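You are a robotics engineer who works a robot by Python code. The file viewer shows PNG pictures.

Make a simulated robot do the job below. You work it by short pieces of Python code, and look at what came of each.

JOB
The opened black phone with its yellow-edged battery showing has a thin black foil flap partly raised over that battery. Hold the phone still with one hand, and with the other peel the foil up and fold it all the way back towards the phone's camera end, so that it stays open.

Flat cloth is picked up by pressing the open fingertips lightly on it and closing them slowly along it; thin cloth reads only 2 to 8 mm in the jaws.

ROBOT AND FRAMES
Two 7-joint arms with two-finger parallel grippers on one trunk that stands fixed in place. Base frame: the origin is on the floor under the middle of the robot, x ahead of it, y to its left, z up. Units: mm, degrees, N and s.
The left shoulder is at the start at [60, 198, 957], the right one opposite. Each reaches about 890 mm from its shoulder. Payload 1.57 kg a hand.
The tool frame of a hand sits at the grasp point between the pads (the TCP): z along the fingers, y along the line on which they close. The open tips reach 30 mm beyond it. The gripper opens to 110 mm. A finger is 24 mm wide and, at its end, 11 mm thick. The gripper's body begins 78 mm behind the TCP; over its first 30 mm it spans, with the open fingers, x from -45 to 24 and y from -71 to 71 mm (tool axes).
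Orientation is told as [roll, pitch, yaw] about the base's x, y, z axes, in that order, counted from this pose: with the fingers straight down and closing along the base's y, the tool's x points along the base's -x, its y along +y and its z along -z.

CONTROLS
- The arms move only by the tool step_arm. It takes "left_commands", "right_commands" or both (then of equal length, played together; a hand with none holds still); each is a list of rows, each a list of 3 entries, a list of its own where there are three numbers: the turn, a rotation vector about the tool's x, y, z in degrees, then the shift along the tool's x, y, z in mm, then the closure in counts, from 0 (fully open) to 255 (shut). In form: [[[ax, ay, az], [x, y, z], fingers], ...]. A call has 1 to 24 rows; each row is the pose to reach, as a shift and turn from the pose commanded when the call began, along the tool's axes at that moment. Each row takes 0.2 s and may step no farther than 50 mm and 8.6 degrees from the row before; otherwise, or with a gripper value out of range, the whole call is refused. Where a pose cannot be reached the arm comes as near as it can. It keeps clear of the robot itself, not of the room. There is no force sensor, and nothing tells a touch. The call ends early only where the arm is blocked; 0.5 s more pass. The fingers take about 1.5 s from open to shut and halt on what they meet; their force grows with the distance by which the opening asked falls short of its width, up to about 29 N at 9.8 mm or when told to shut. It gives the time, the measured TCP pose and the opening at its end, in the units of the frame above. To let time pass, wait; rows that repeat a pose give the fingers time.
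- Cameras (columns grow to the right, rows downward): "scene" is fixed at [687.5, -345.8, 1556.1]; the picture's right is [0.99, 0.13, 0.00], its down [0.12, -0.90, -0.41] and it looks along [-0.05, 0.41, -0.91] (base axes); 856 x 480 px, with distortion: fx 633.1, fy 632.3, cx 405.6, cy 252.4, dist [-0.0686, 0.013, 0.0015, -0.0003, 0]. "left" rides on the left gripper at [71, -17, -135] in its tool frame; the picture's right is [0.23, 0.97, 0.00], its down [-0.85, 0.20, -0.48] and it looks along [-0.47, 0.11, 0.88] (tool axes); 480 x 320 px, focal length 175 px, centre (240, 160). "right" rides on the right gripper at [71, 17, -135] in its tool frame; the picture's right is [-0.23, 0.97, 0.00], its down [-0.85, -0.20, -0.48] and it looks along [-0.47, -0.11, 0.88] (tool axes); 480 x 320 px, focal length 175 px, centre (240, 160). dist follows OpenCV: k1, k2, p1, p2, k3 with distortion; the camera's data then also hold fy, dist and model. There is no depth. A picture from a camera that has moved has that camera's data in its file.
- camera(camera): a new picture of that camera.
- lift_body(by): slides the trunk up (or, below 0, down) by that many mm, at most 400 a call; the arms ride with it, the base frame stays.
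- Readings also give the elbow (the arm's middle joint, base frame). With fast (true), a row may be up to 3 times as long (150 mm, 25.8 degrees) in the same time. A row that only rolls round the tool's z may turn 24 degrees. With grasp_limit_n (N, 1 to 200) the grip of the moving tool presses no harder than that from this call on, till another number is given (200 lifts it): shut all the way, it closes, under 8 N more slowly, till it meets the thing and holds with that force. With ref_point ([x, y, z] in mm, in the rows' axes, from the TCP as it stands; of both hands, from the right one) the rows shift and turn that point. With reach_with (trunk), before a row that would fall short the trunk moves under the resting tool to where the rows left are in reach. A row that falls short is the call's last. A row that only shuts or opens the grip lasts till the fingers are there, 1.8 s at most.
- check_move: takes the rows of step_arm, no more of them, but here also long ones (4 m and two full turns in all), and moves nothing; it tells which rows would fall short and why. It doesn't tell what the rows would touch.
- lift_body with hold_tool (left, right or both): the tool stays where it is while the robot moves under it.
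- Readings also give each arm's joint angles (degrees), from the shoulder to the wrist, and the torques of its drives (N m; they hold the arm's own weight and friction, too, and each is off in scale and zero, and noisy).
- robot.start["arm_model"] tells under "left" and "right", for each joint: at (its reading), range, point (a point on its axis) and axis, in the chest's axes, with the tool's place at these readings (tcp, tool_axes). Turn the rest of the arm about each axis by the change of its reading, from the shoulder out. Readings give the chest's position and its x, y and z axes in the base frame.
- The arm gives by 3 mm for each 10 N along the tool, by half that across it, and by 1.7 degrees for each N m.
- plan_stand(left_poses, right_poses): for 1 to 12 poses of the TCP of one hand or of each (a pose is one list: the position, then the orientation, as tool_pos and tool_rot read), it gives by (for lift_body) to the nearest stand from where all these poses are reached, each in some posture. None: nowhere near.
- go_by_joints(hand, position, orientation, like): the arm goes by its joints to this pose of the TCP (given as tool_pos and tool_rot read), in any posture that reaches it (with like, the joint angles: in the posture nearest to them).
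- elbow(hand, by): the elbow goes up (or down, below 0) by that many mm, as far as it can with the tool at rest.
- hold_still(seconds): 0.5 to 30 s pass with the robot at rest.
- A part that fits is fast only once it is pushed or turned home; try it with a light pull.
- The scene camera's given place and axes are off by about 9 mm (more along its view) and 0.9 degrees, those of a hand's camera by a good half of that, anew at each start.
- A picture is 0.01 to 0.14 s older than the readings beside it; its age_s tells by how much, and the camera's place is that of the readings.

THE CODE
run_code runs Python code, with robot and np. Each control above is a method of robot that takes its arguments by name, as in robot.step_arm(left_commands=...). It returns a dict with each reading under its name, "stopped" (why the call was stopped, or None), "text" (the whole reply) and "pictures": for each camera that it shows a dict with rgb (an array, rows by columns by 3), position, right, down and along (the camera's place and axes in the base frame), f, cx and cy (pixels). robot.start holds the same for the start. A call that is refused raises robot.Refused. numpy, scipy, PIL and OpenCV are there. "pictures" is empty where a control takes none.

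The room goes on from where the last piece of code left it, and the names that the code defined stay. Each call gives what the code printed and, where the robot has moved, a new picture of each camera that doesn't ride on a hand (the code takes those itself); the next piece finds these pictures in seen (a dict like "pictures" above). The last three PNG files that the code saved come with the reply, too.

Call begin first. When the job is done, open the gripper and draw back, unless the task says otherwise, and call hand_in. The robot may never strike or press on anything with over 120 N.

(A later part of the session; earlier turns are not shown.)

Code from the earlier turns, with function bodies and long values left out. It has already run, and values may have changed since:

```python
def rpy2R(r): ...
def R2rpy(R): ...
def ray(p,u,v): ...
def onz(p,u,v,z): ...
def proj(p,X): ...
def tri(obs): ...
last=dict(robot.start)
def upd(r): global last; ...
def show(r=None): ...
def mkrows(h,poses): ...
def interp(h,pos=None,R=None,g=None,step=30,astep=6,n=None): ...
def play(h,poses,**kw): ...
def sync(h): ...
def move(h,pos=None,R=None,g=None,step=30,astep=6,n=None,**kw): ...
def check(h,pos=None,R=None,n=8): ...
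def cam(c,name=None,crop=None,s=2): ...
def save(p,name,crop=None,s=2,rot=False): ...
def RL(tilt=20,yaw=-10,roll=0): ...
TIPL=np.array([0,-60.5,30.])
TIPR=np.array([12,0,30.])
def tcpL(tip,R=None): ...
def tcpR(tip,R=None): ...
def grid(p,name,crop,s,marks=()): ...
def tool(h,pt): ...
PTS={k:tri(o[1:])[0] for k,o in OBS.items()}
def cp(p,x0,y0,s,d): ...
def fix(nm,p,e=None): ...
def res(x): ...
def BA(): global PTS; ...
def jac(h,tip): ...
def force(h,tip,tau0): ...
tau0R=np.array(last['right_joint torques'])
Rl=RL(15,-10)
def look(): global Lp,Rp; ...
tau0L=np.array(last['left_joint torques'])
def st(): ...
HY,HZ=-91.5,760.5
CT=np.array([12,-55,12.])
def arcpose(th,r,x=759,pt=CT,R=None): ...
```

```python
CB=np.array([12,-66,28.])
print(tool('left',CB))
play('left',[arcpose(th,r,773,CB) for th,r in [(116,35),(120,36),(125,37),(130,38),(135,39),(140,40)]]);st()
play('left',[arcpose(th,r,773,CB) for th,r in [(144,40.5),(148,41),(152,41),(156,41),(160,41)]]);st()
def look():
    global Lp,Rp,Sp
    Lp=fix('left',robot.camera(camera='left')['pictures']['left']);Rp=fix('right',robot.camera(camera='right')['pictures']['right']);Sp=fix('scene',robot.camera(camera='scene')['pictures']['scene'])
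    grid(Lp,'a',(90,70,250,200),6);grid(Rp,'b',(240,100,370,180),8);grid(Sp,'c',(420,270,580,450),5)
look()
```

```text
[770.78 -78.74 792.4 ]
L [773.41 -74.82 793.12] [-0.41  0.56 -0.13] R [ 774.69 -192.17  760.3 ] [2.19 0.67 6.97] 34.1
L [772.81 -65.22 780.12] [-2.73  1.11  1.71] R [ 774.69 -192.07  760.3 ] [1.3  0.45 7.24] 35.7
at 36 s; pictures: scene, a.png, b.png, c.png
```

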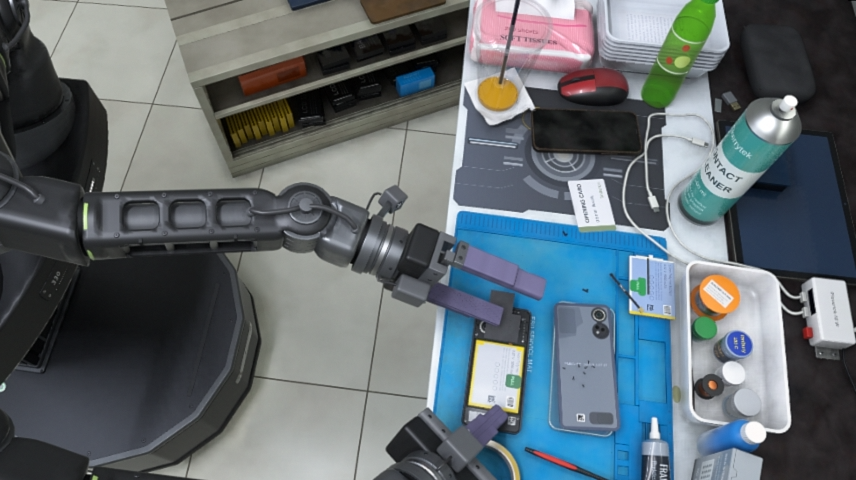

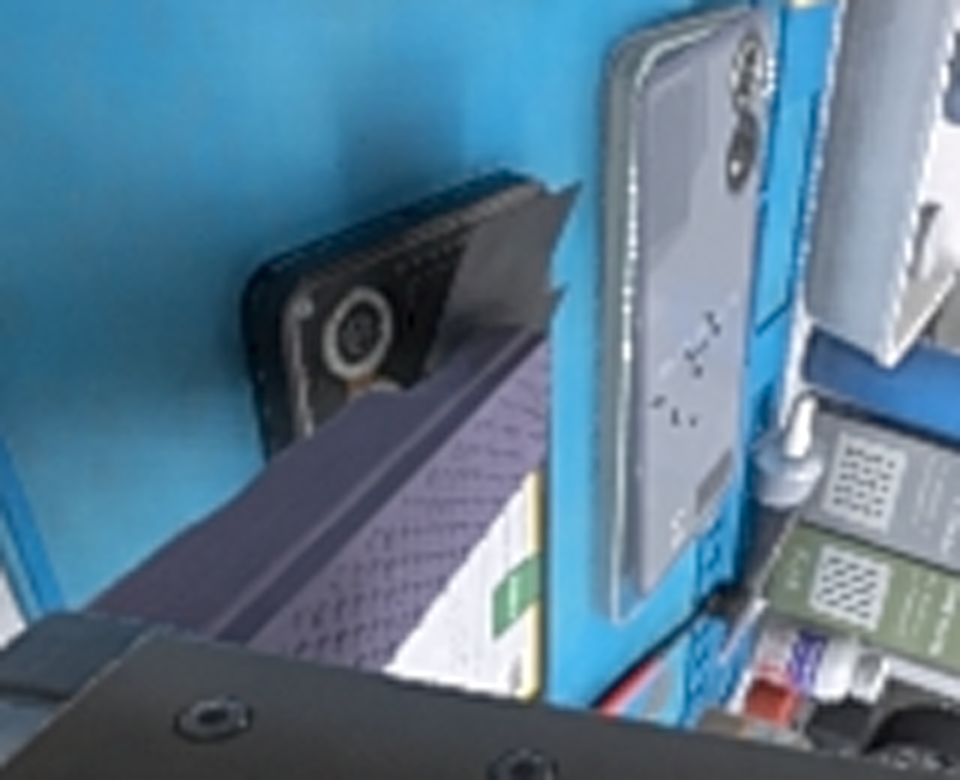

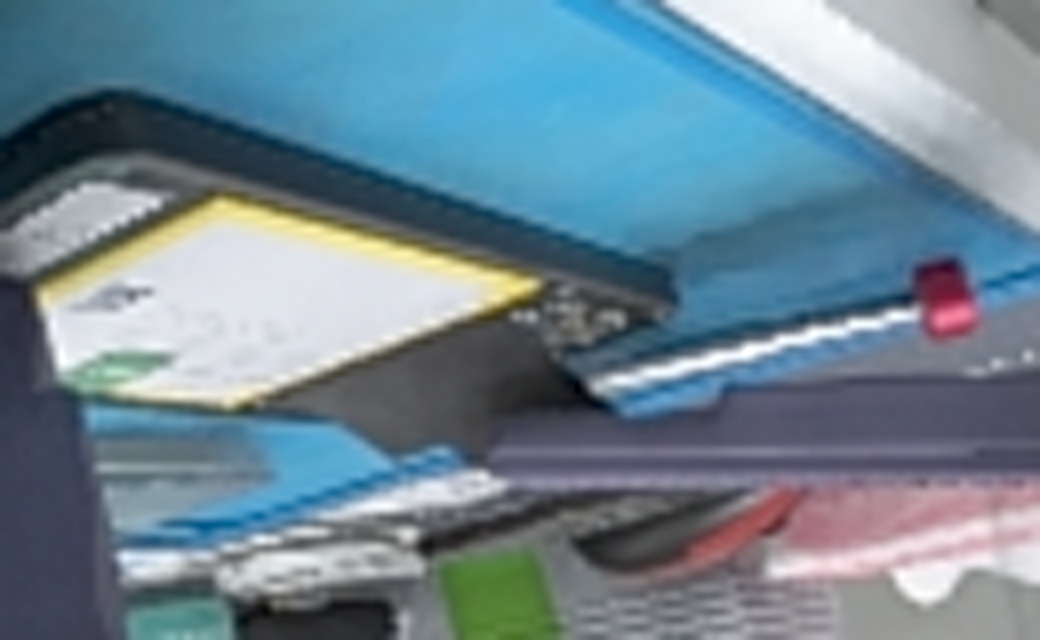

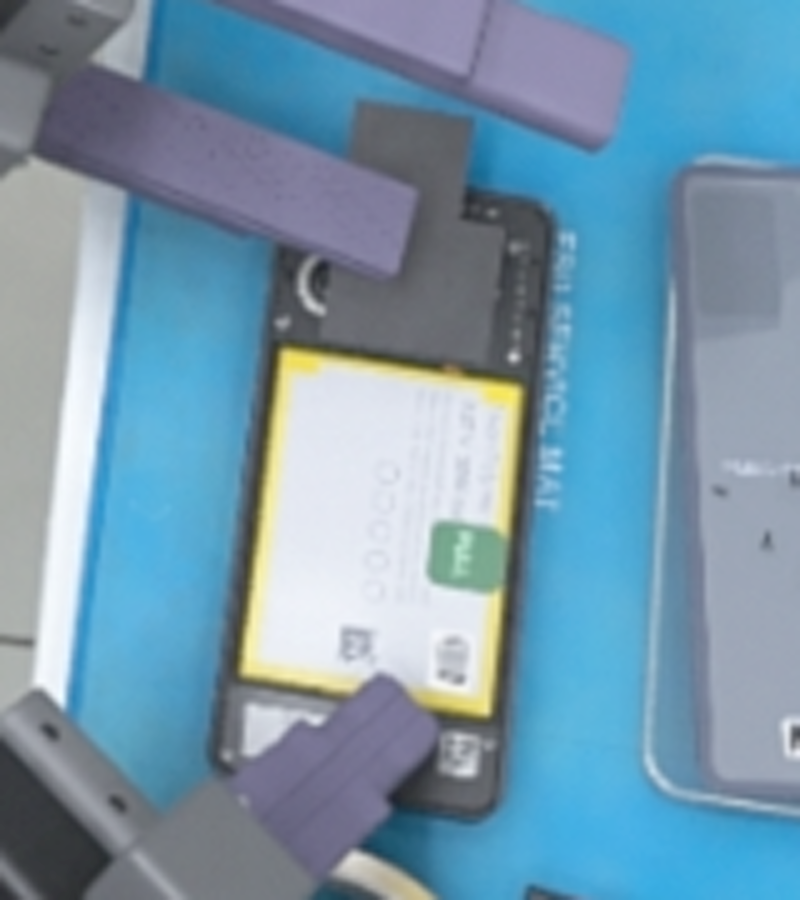

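```python
def downto(z,y=-51.5):
    move('left',np.array([773,y,z])-Rl@CB,Rl,step=2)
downto(772,-52.3);st()
tau0L=np.array(last['left_joint torques'])
for z in (769,766.5,764.5,763,762,761,760,759,758):
    downto(z); f=force('left',TIPL,tau0L); print(z,tool('left',CB),f,force('right',TIPR,tau0R))
    if f[2]>2.5: break
look()
```

```text
L [774.51 -66.12 777.32] [1.57 0.62 0.44] R [ 774.69 -192.17  760.3 ] [0.19 0.19 7.94] 36.6
769 [772.32 -52.68 770.22] [-4.31 -0.92  3.58] [0.68 0.18 7.27]
at 37 s; pictures: scene, a.png, b.png, c.png
```

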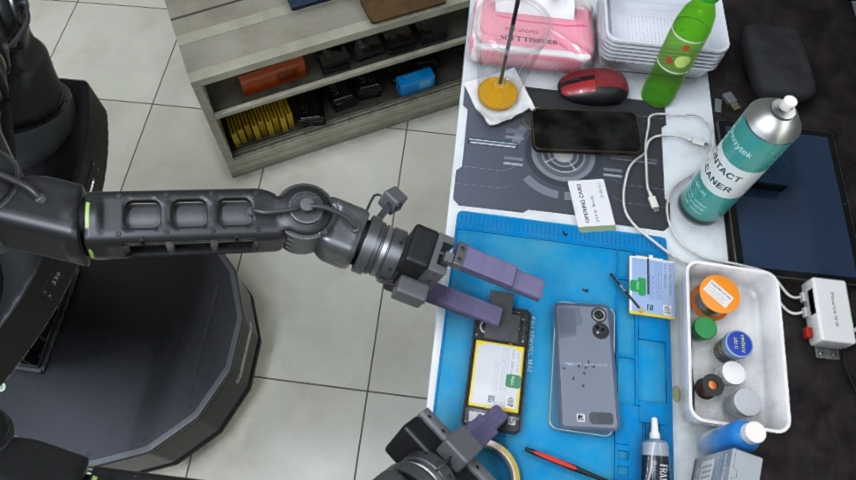

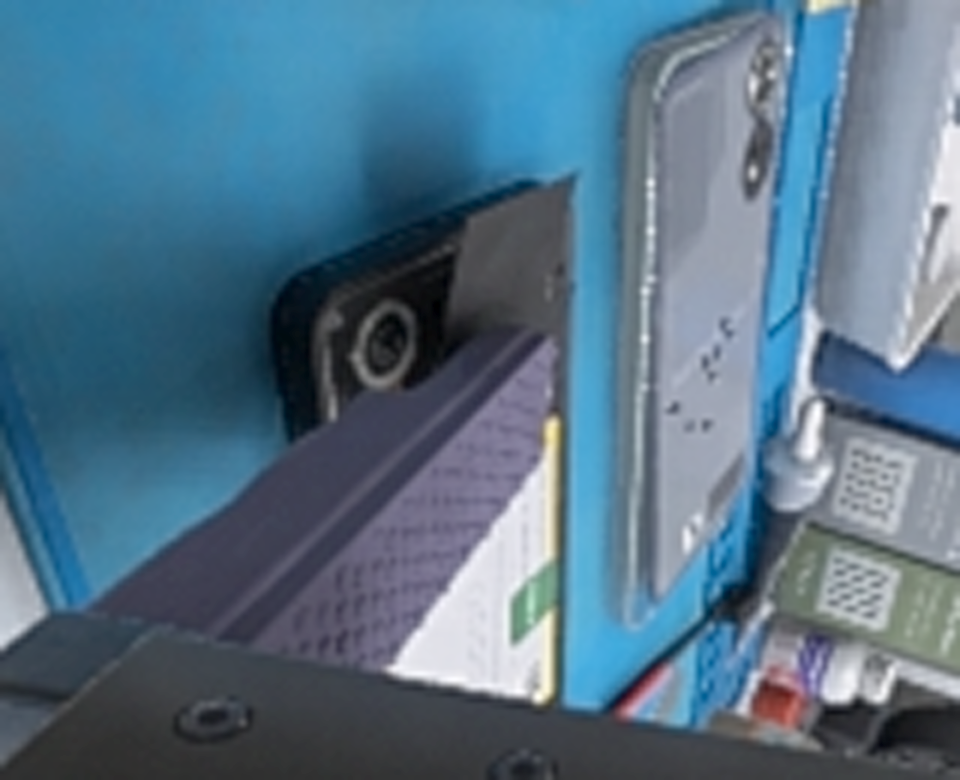

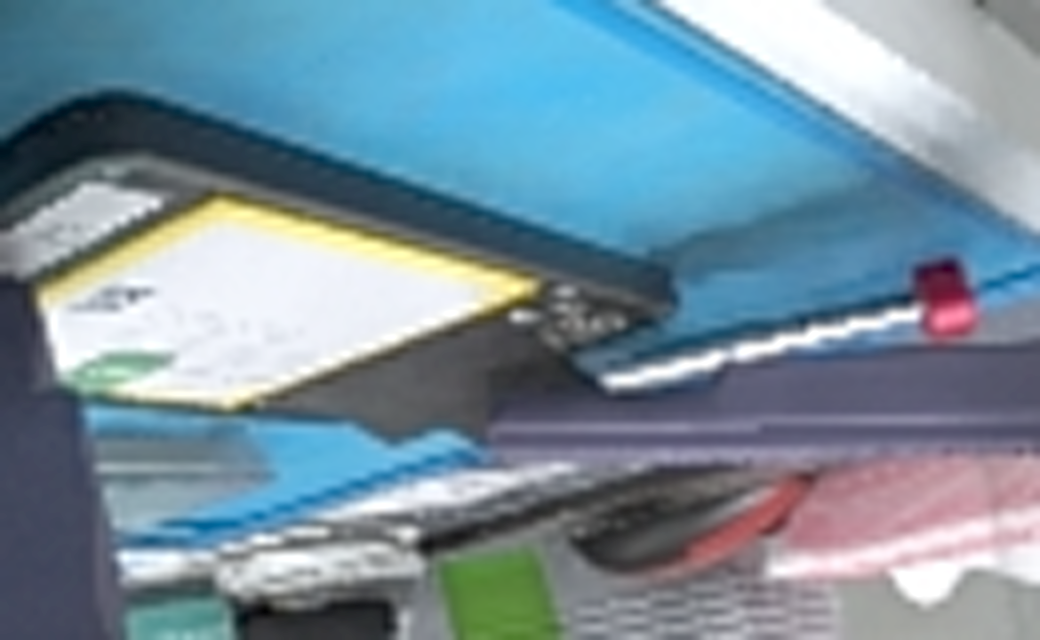

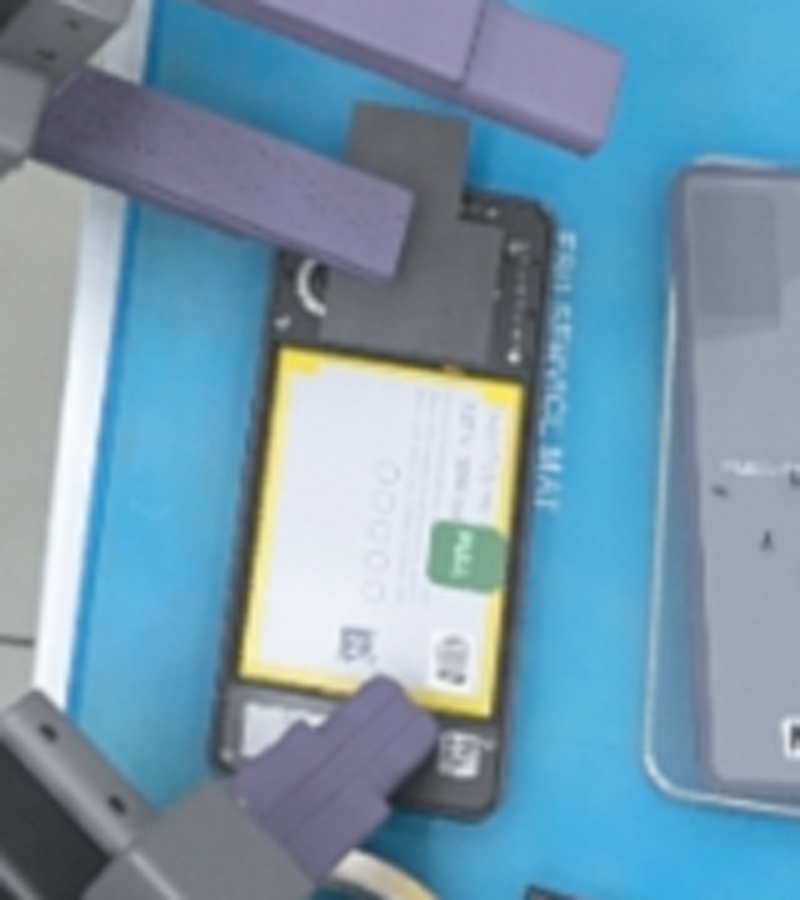

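```python
tau0L=np.array(last['left_joint torques']);print(tau0L)
for z in (767.5,766,764.5,763,762,761,760,759,758):
    downto(z); f=force('left',TIPL,tau0L); p=tool('left',CB)
    print(z,p,f,np.array(last['left_joint torques'])-tau0L,force('right',TIPR,tau0R))
    if p[2]-z>2.6 or f[2]>3.5: break
look()
```

```text
[ -3.44 -16.93  -9.99   0.83   0.08   0.43  -0.01]
767.5 [772.34 -51.66 770.34] [-3.08  1.51  3.49] [ 0.21  2.    1.07 -0.73  0.01 -0.21  0.05] [-0.66 -0.28  8.02]
at 38 s; pictures: scene, a.png, b.png, c.png
```

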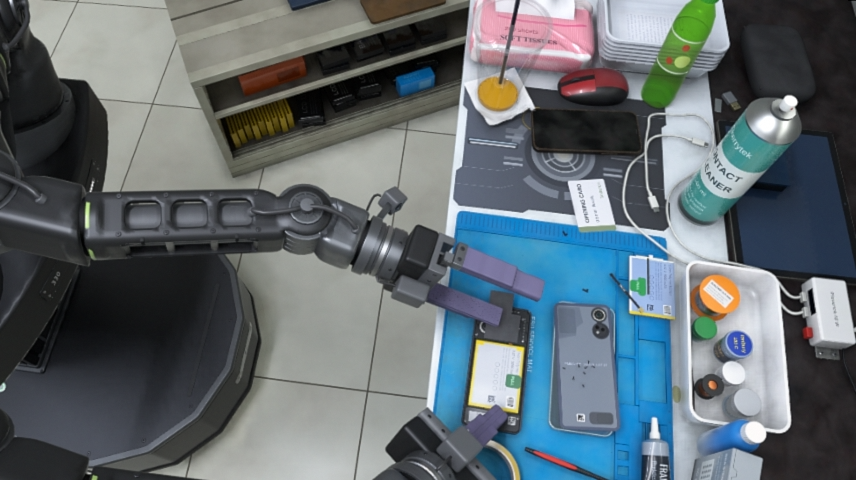

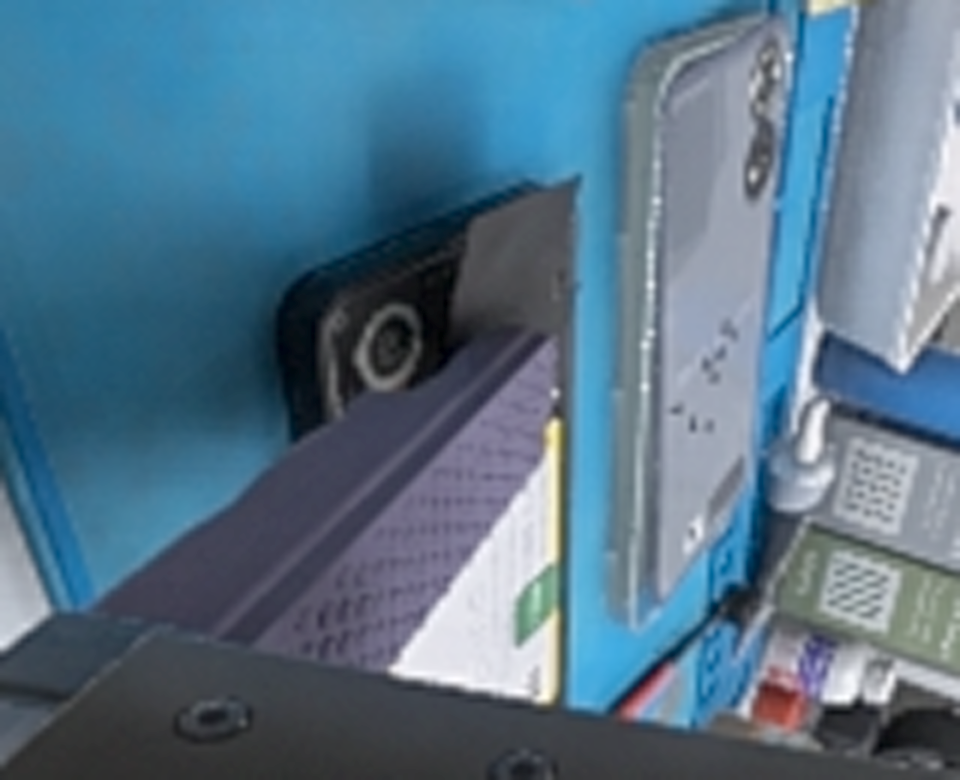

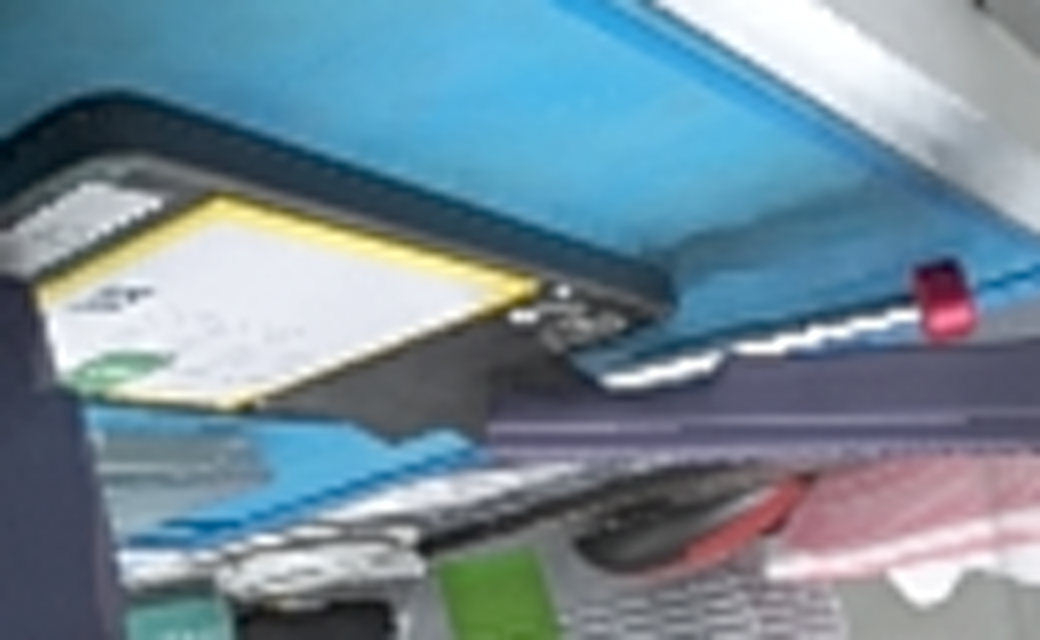

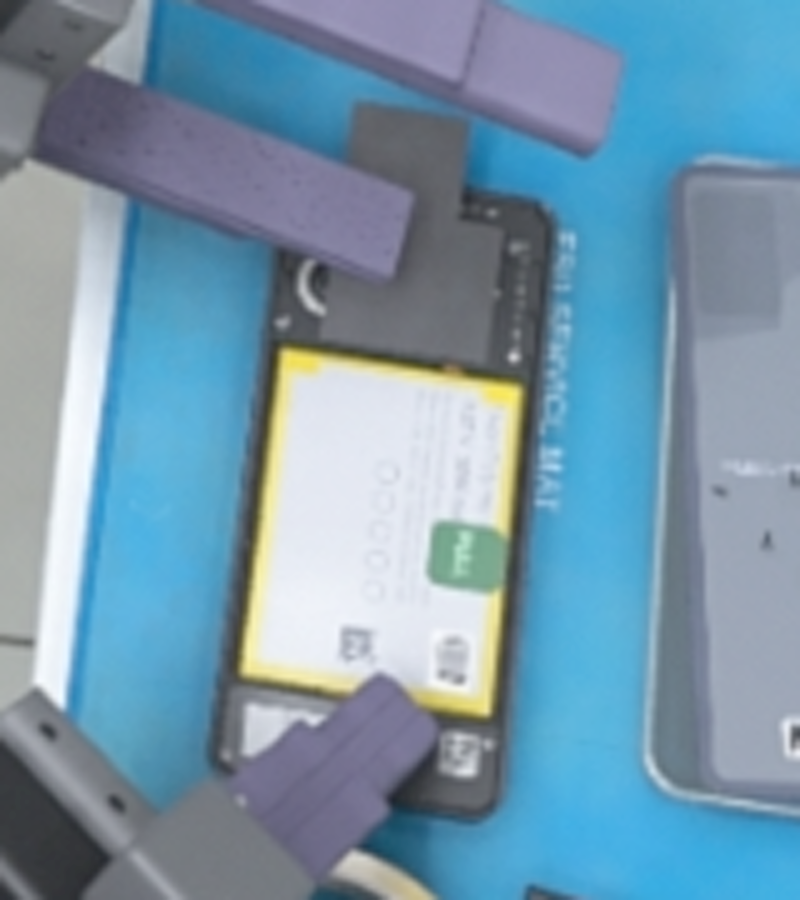

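```python
print(last['left_joint angles'],last['left_elbow'])
Lpress,Rpress,Spress=Lp,Rp,Sp
upd(robot.hold_still(seconds=1.5))
move('left',np.array([773,-54,774])-Rl@CB,Rl,step=2);st()
move('left',np.array([773,-58,788])-Rl@CB,Rl,step=3);st()
upd(robot.hold_still(seconds=2))
look()
```

```text
[-68.3, 105.0, -84.2, 86.0, -12.2, -25.4, 1.5] [203.4, -79.4, 976.3]
L [773.21 -67.02 779.82] [-0.37  1.65 -2.29] R [ 774.69 -192.07  760.3 ] [0.96 0.3  7.48] 40.4
L [774.41 -70.62 793.72] [ 2.23  1.67 -3.04] R [ 774.69 -192.17  760.3 ] [0.78 0.31 7.44] 41.9
at 44 s; pictures: scene, a.png, b.png, c.png
```

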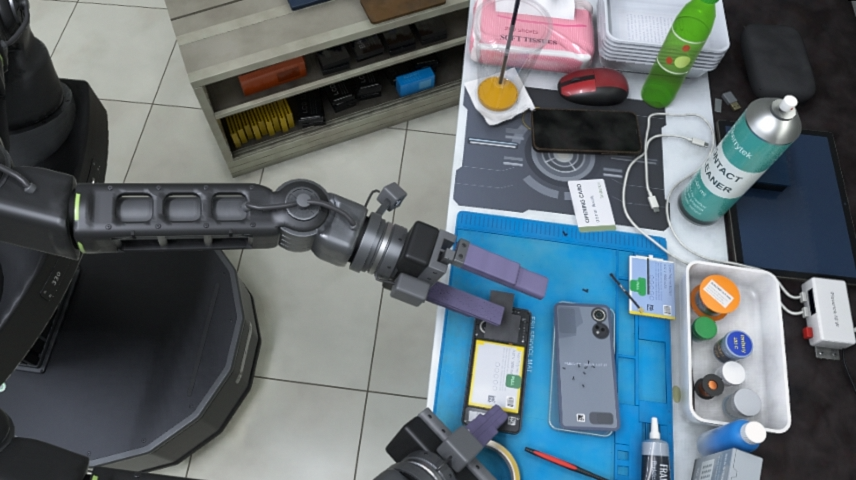

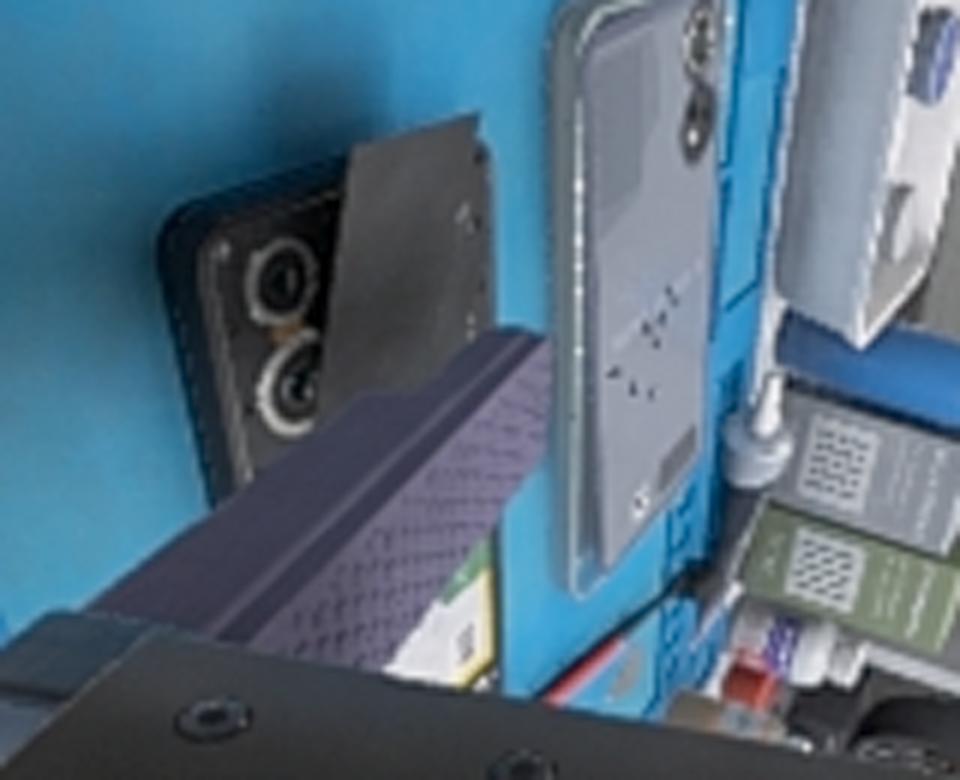

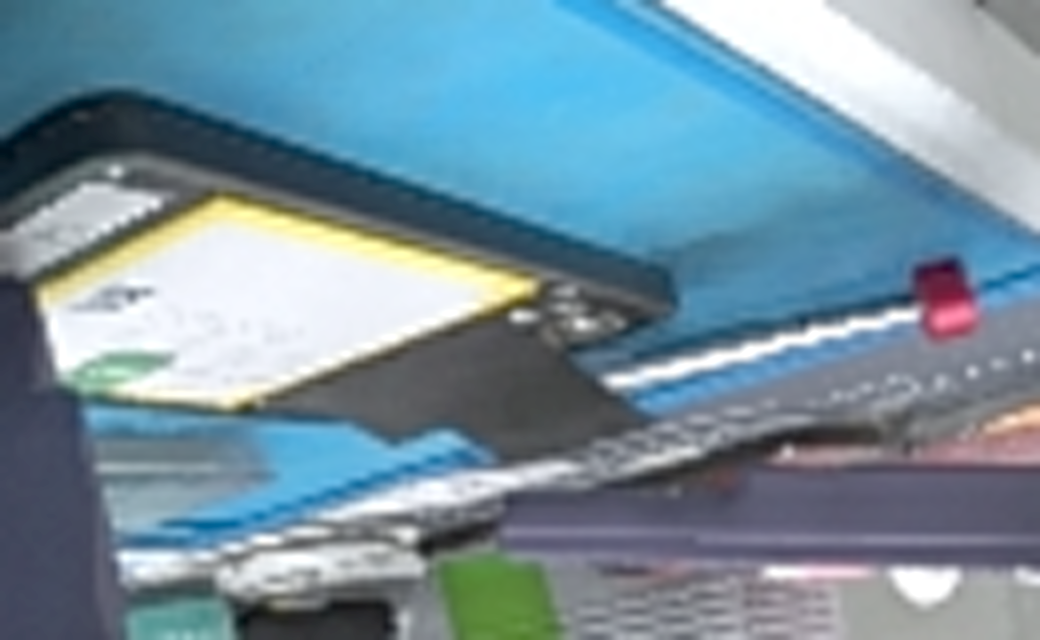

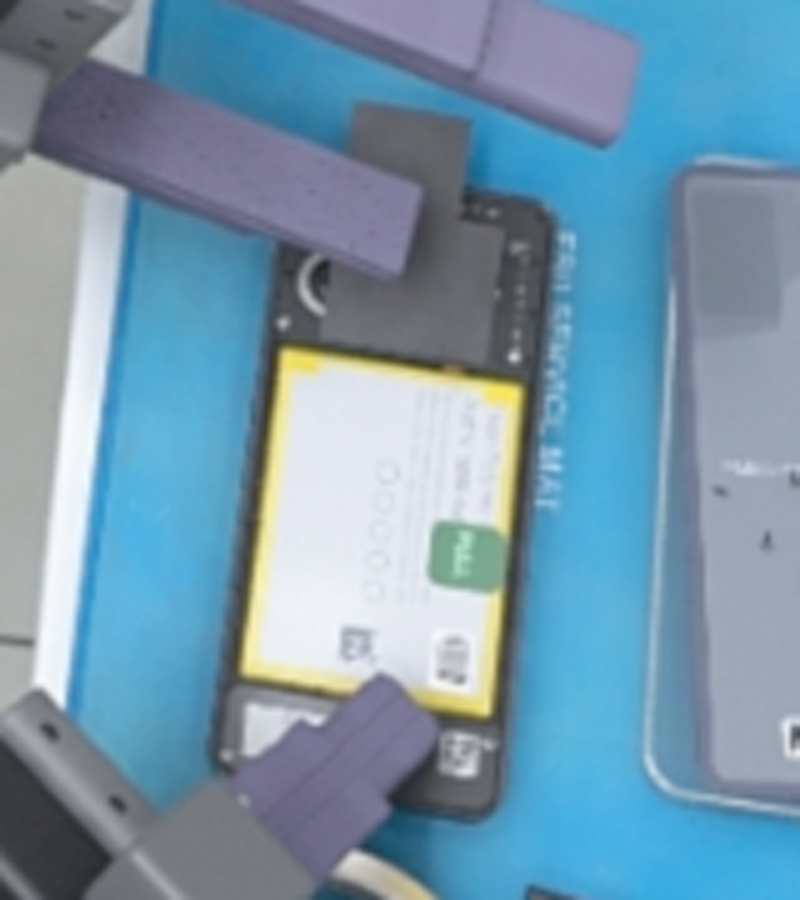

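```python
for nm,(a,b,c) in dict(near=((352,146),(655,428),(354,102)),far=((478,113),(497,463),(471,119))).items():
    X,e=tri([(Lp,90+a[0]/6,70+a[1]/6),(Rp,240+b[0]/8,100+b[1]/8),(Sp,420+c[0]/5,270+c[1]/5)])
    print(nm,X,e)
    X0=PTS['free_'+nm]
    # hinge on the bisector of start and end positions, at z=760.5
    d=X-X0;m=(X+X0)/2; hy=m[1]+d[2]*(m[2]-760.5)/d[1]
    print(' hinge y',hy,'len',np.hypot(X[1]-hy,X[2]-760.5),'angle',np.degrees(np.arctan2(X[2]-760.5,-(X[1]-hy))),'start',np.degrees(np.arctan2(X0[2]-760.5,-(X0[1]-hy))))
```

```text
near [760.51 -28.63 776.88] [0.5, 1.1, 0.9]
 hinge y -88.87459259264705 len 62.42766036671046 angle 164.79279385136783 start 29.435746633351105
far [791.93 -30.43 775.48] [0.3, 1.7, 1.8]
 hinge y -90.62317814279604 len 62.0281674070349 angle 166.0217785095231 start 29.952237077497767
at 44 s; pictures: none, as the robot has not moved
```

```python
move('left',tcpL([765,-65,830]),Rl,step=10)
move('left',tcpL([690,-20,880]),Rl,step=20)
move('right',tcpR([775,-193,764]),step=2)
move('right',tcpR([770,-200,820]),step=12)
move('right',tcpR([700,-260,880]),step=20)
move('right',g=0)
upd(robot.hold_still(seconds=8));show()
Sp=fix('scene',robot.camera(camera='scene')['pictures']['scene'])
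Lp=fix('left',robot.camera(camera='left')['pictures']['left']);Rp=fix('right',robot.camera(camera='right')['pictures']['right'])
ends=[np.array([760.5,-28.6,776.9]),np.array([791.9,-30.4,775.5])]
mk=ends+[PTS[k] for k in('bat_bn','bat_tn','bat_bf','bat_tf','qr')]
grid(Sp,'c',(420,270,660,460),5,mk);grid(Lp,'a',(100,40,300,220),5,mk);grid(Rp,'b',(170,40,370,180),5,mk)
```

```text
left [675.6 -17.7 944.9] [ 75.1  -0.1 -99.9] open 110.1 | cmd [676.88 -17.69 946.2 ] [  75.    0. -100.] 0
right [ 690.1 -271.2  909.5] [ -0.1 -50.2  50.1] open 109.4 | cmd [ 690.19 -271.7   908.48] [  0. -50.  50.] 0
t 60.7 stopped None
at 61 s; pictures: scene, c.png, a.png, b.png
```

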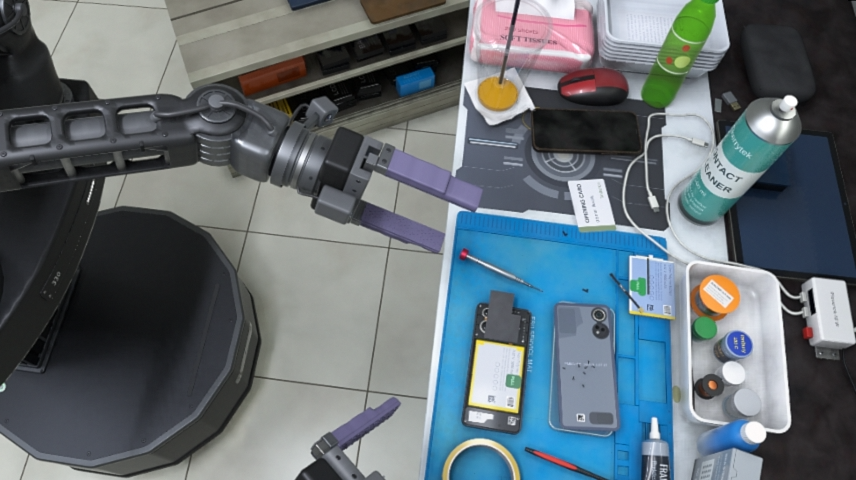

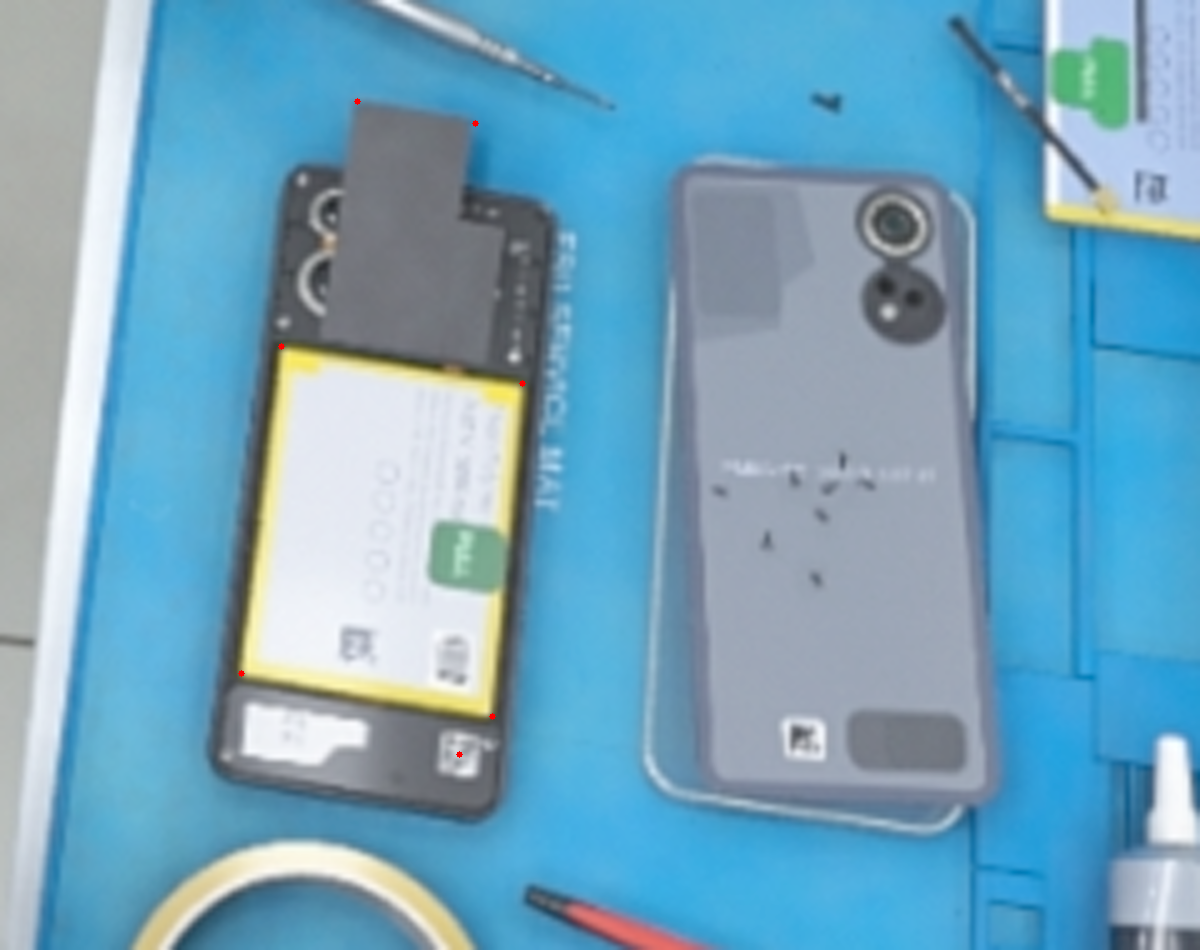

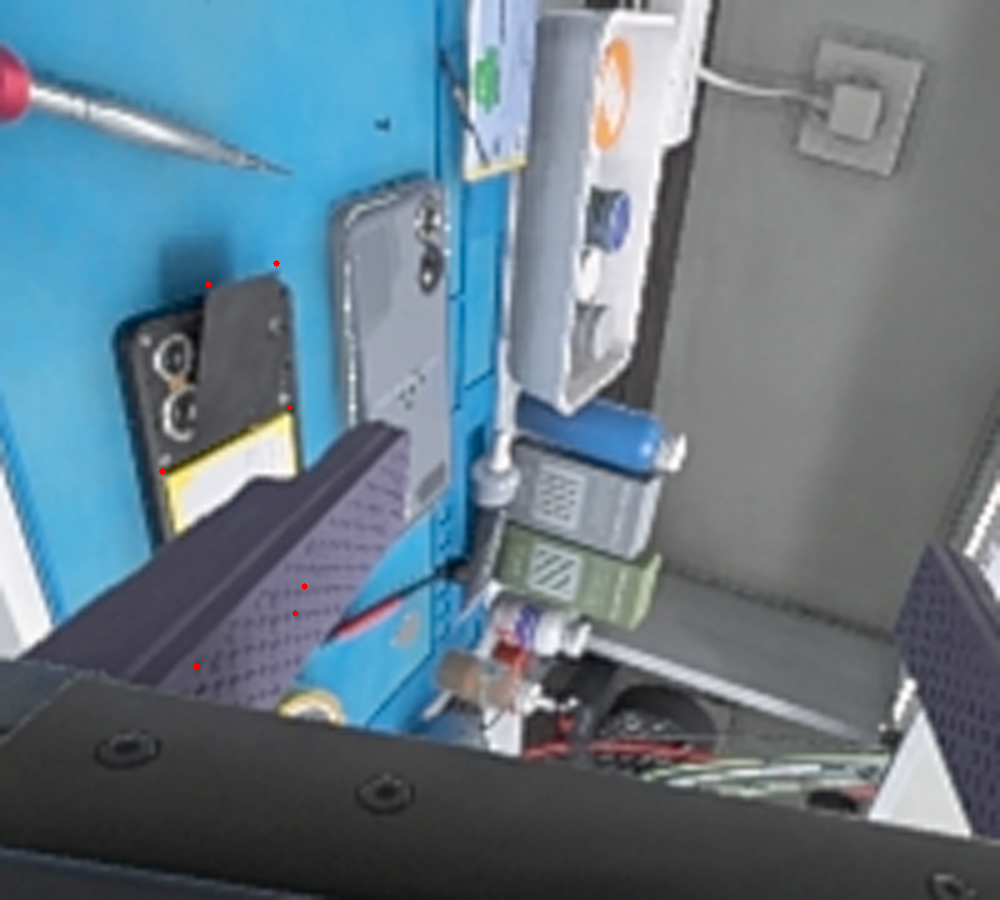

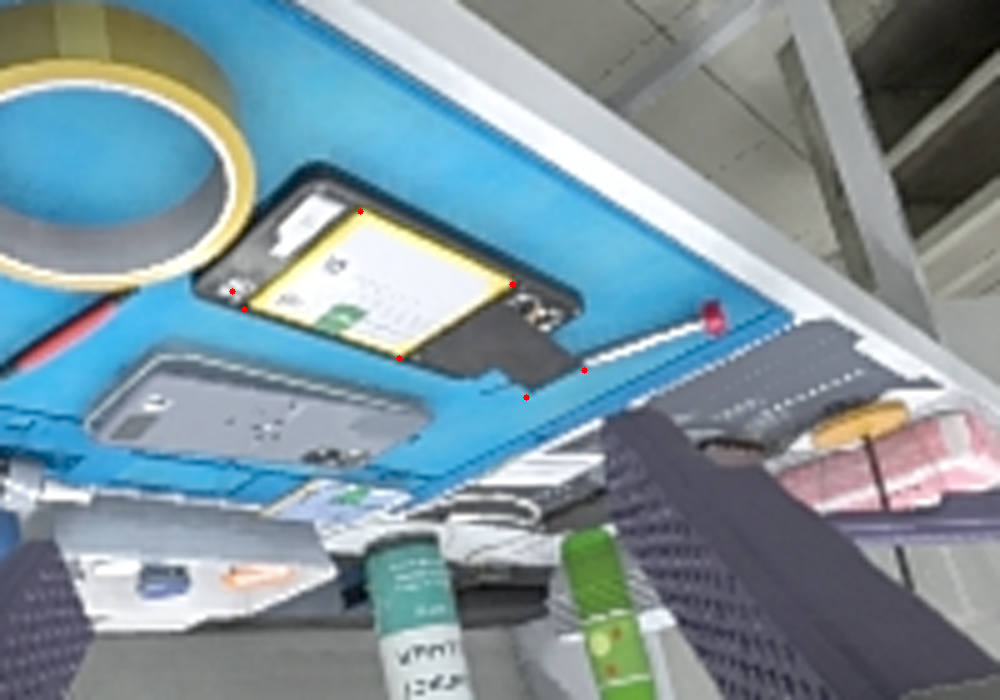

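Request:
hand_in()

```text
Handed in.
```

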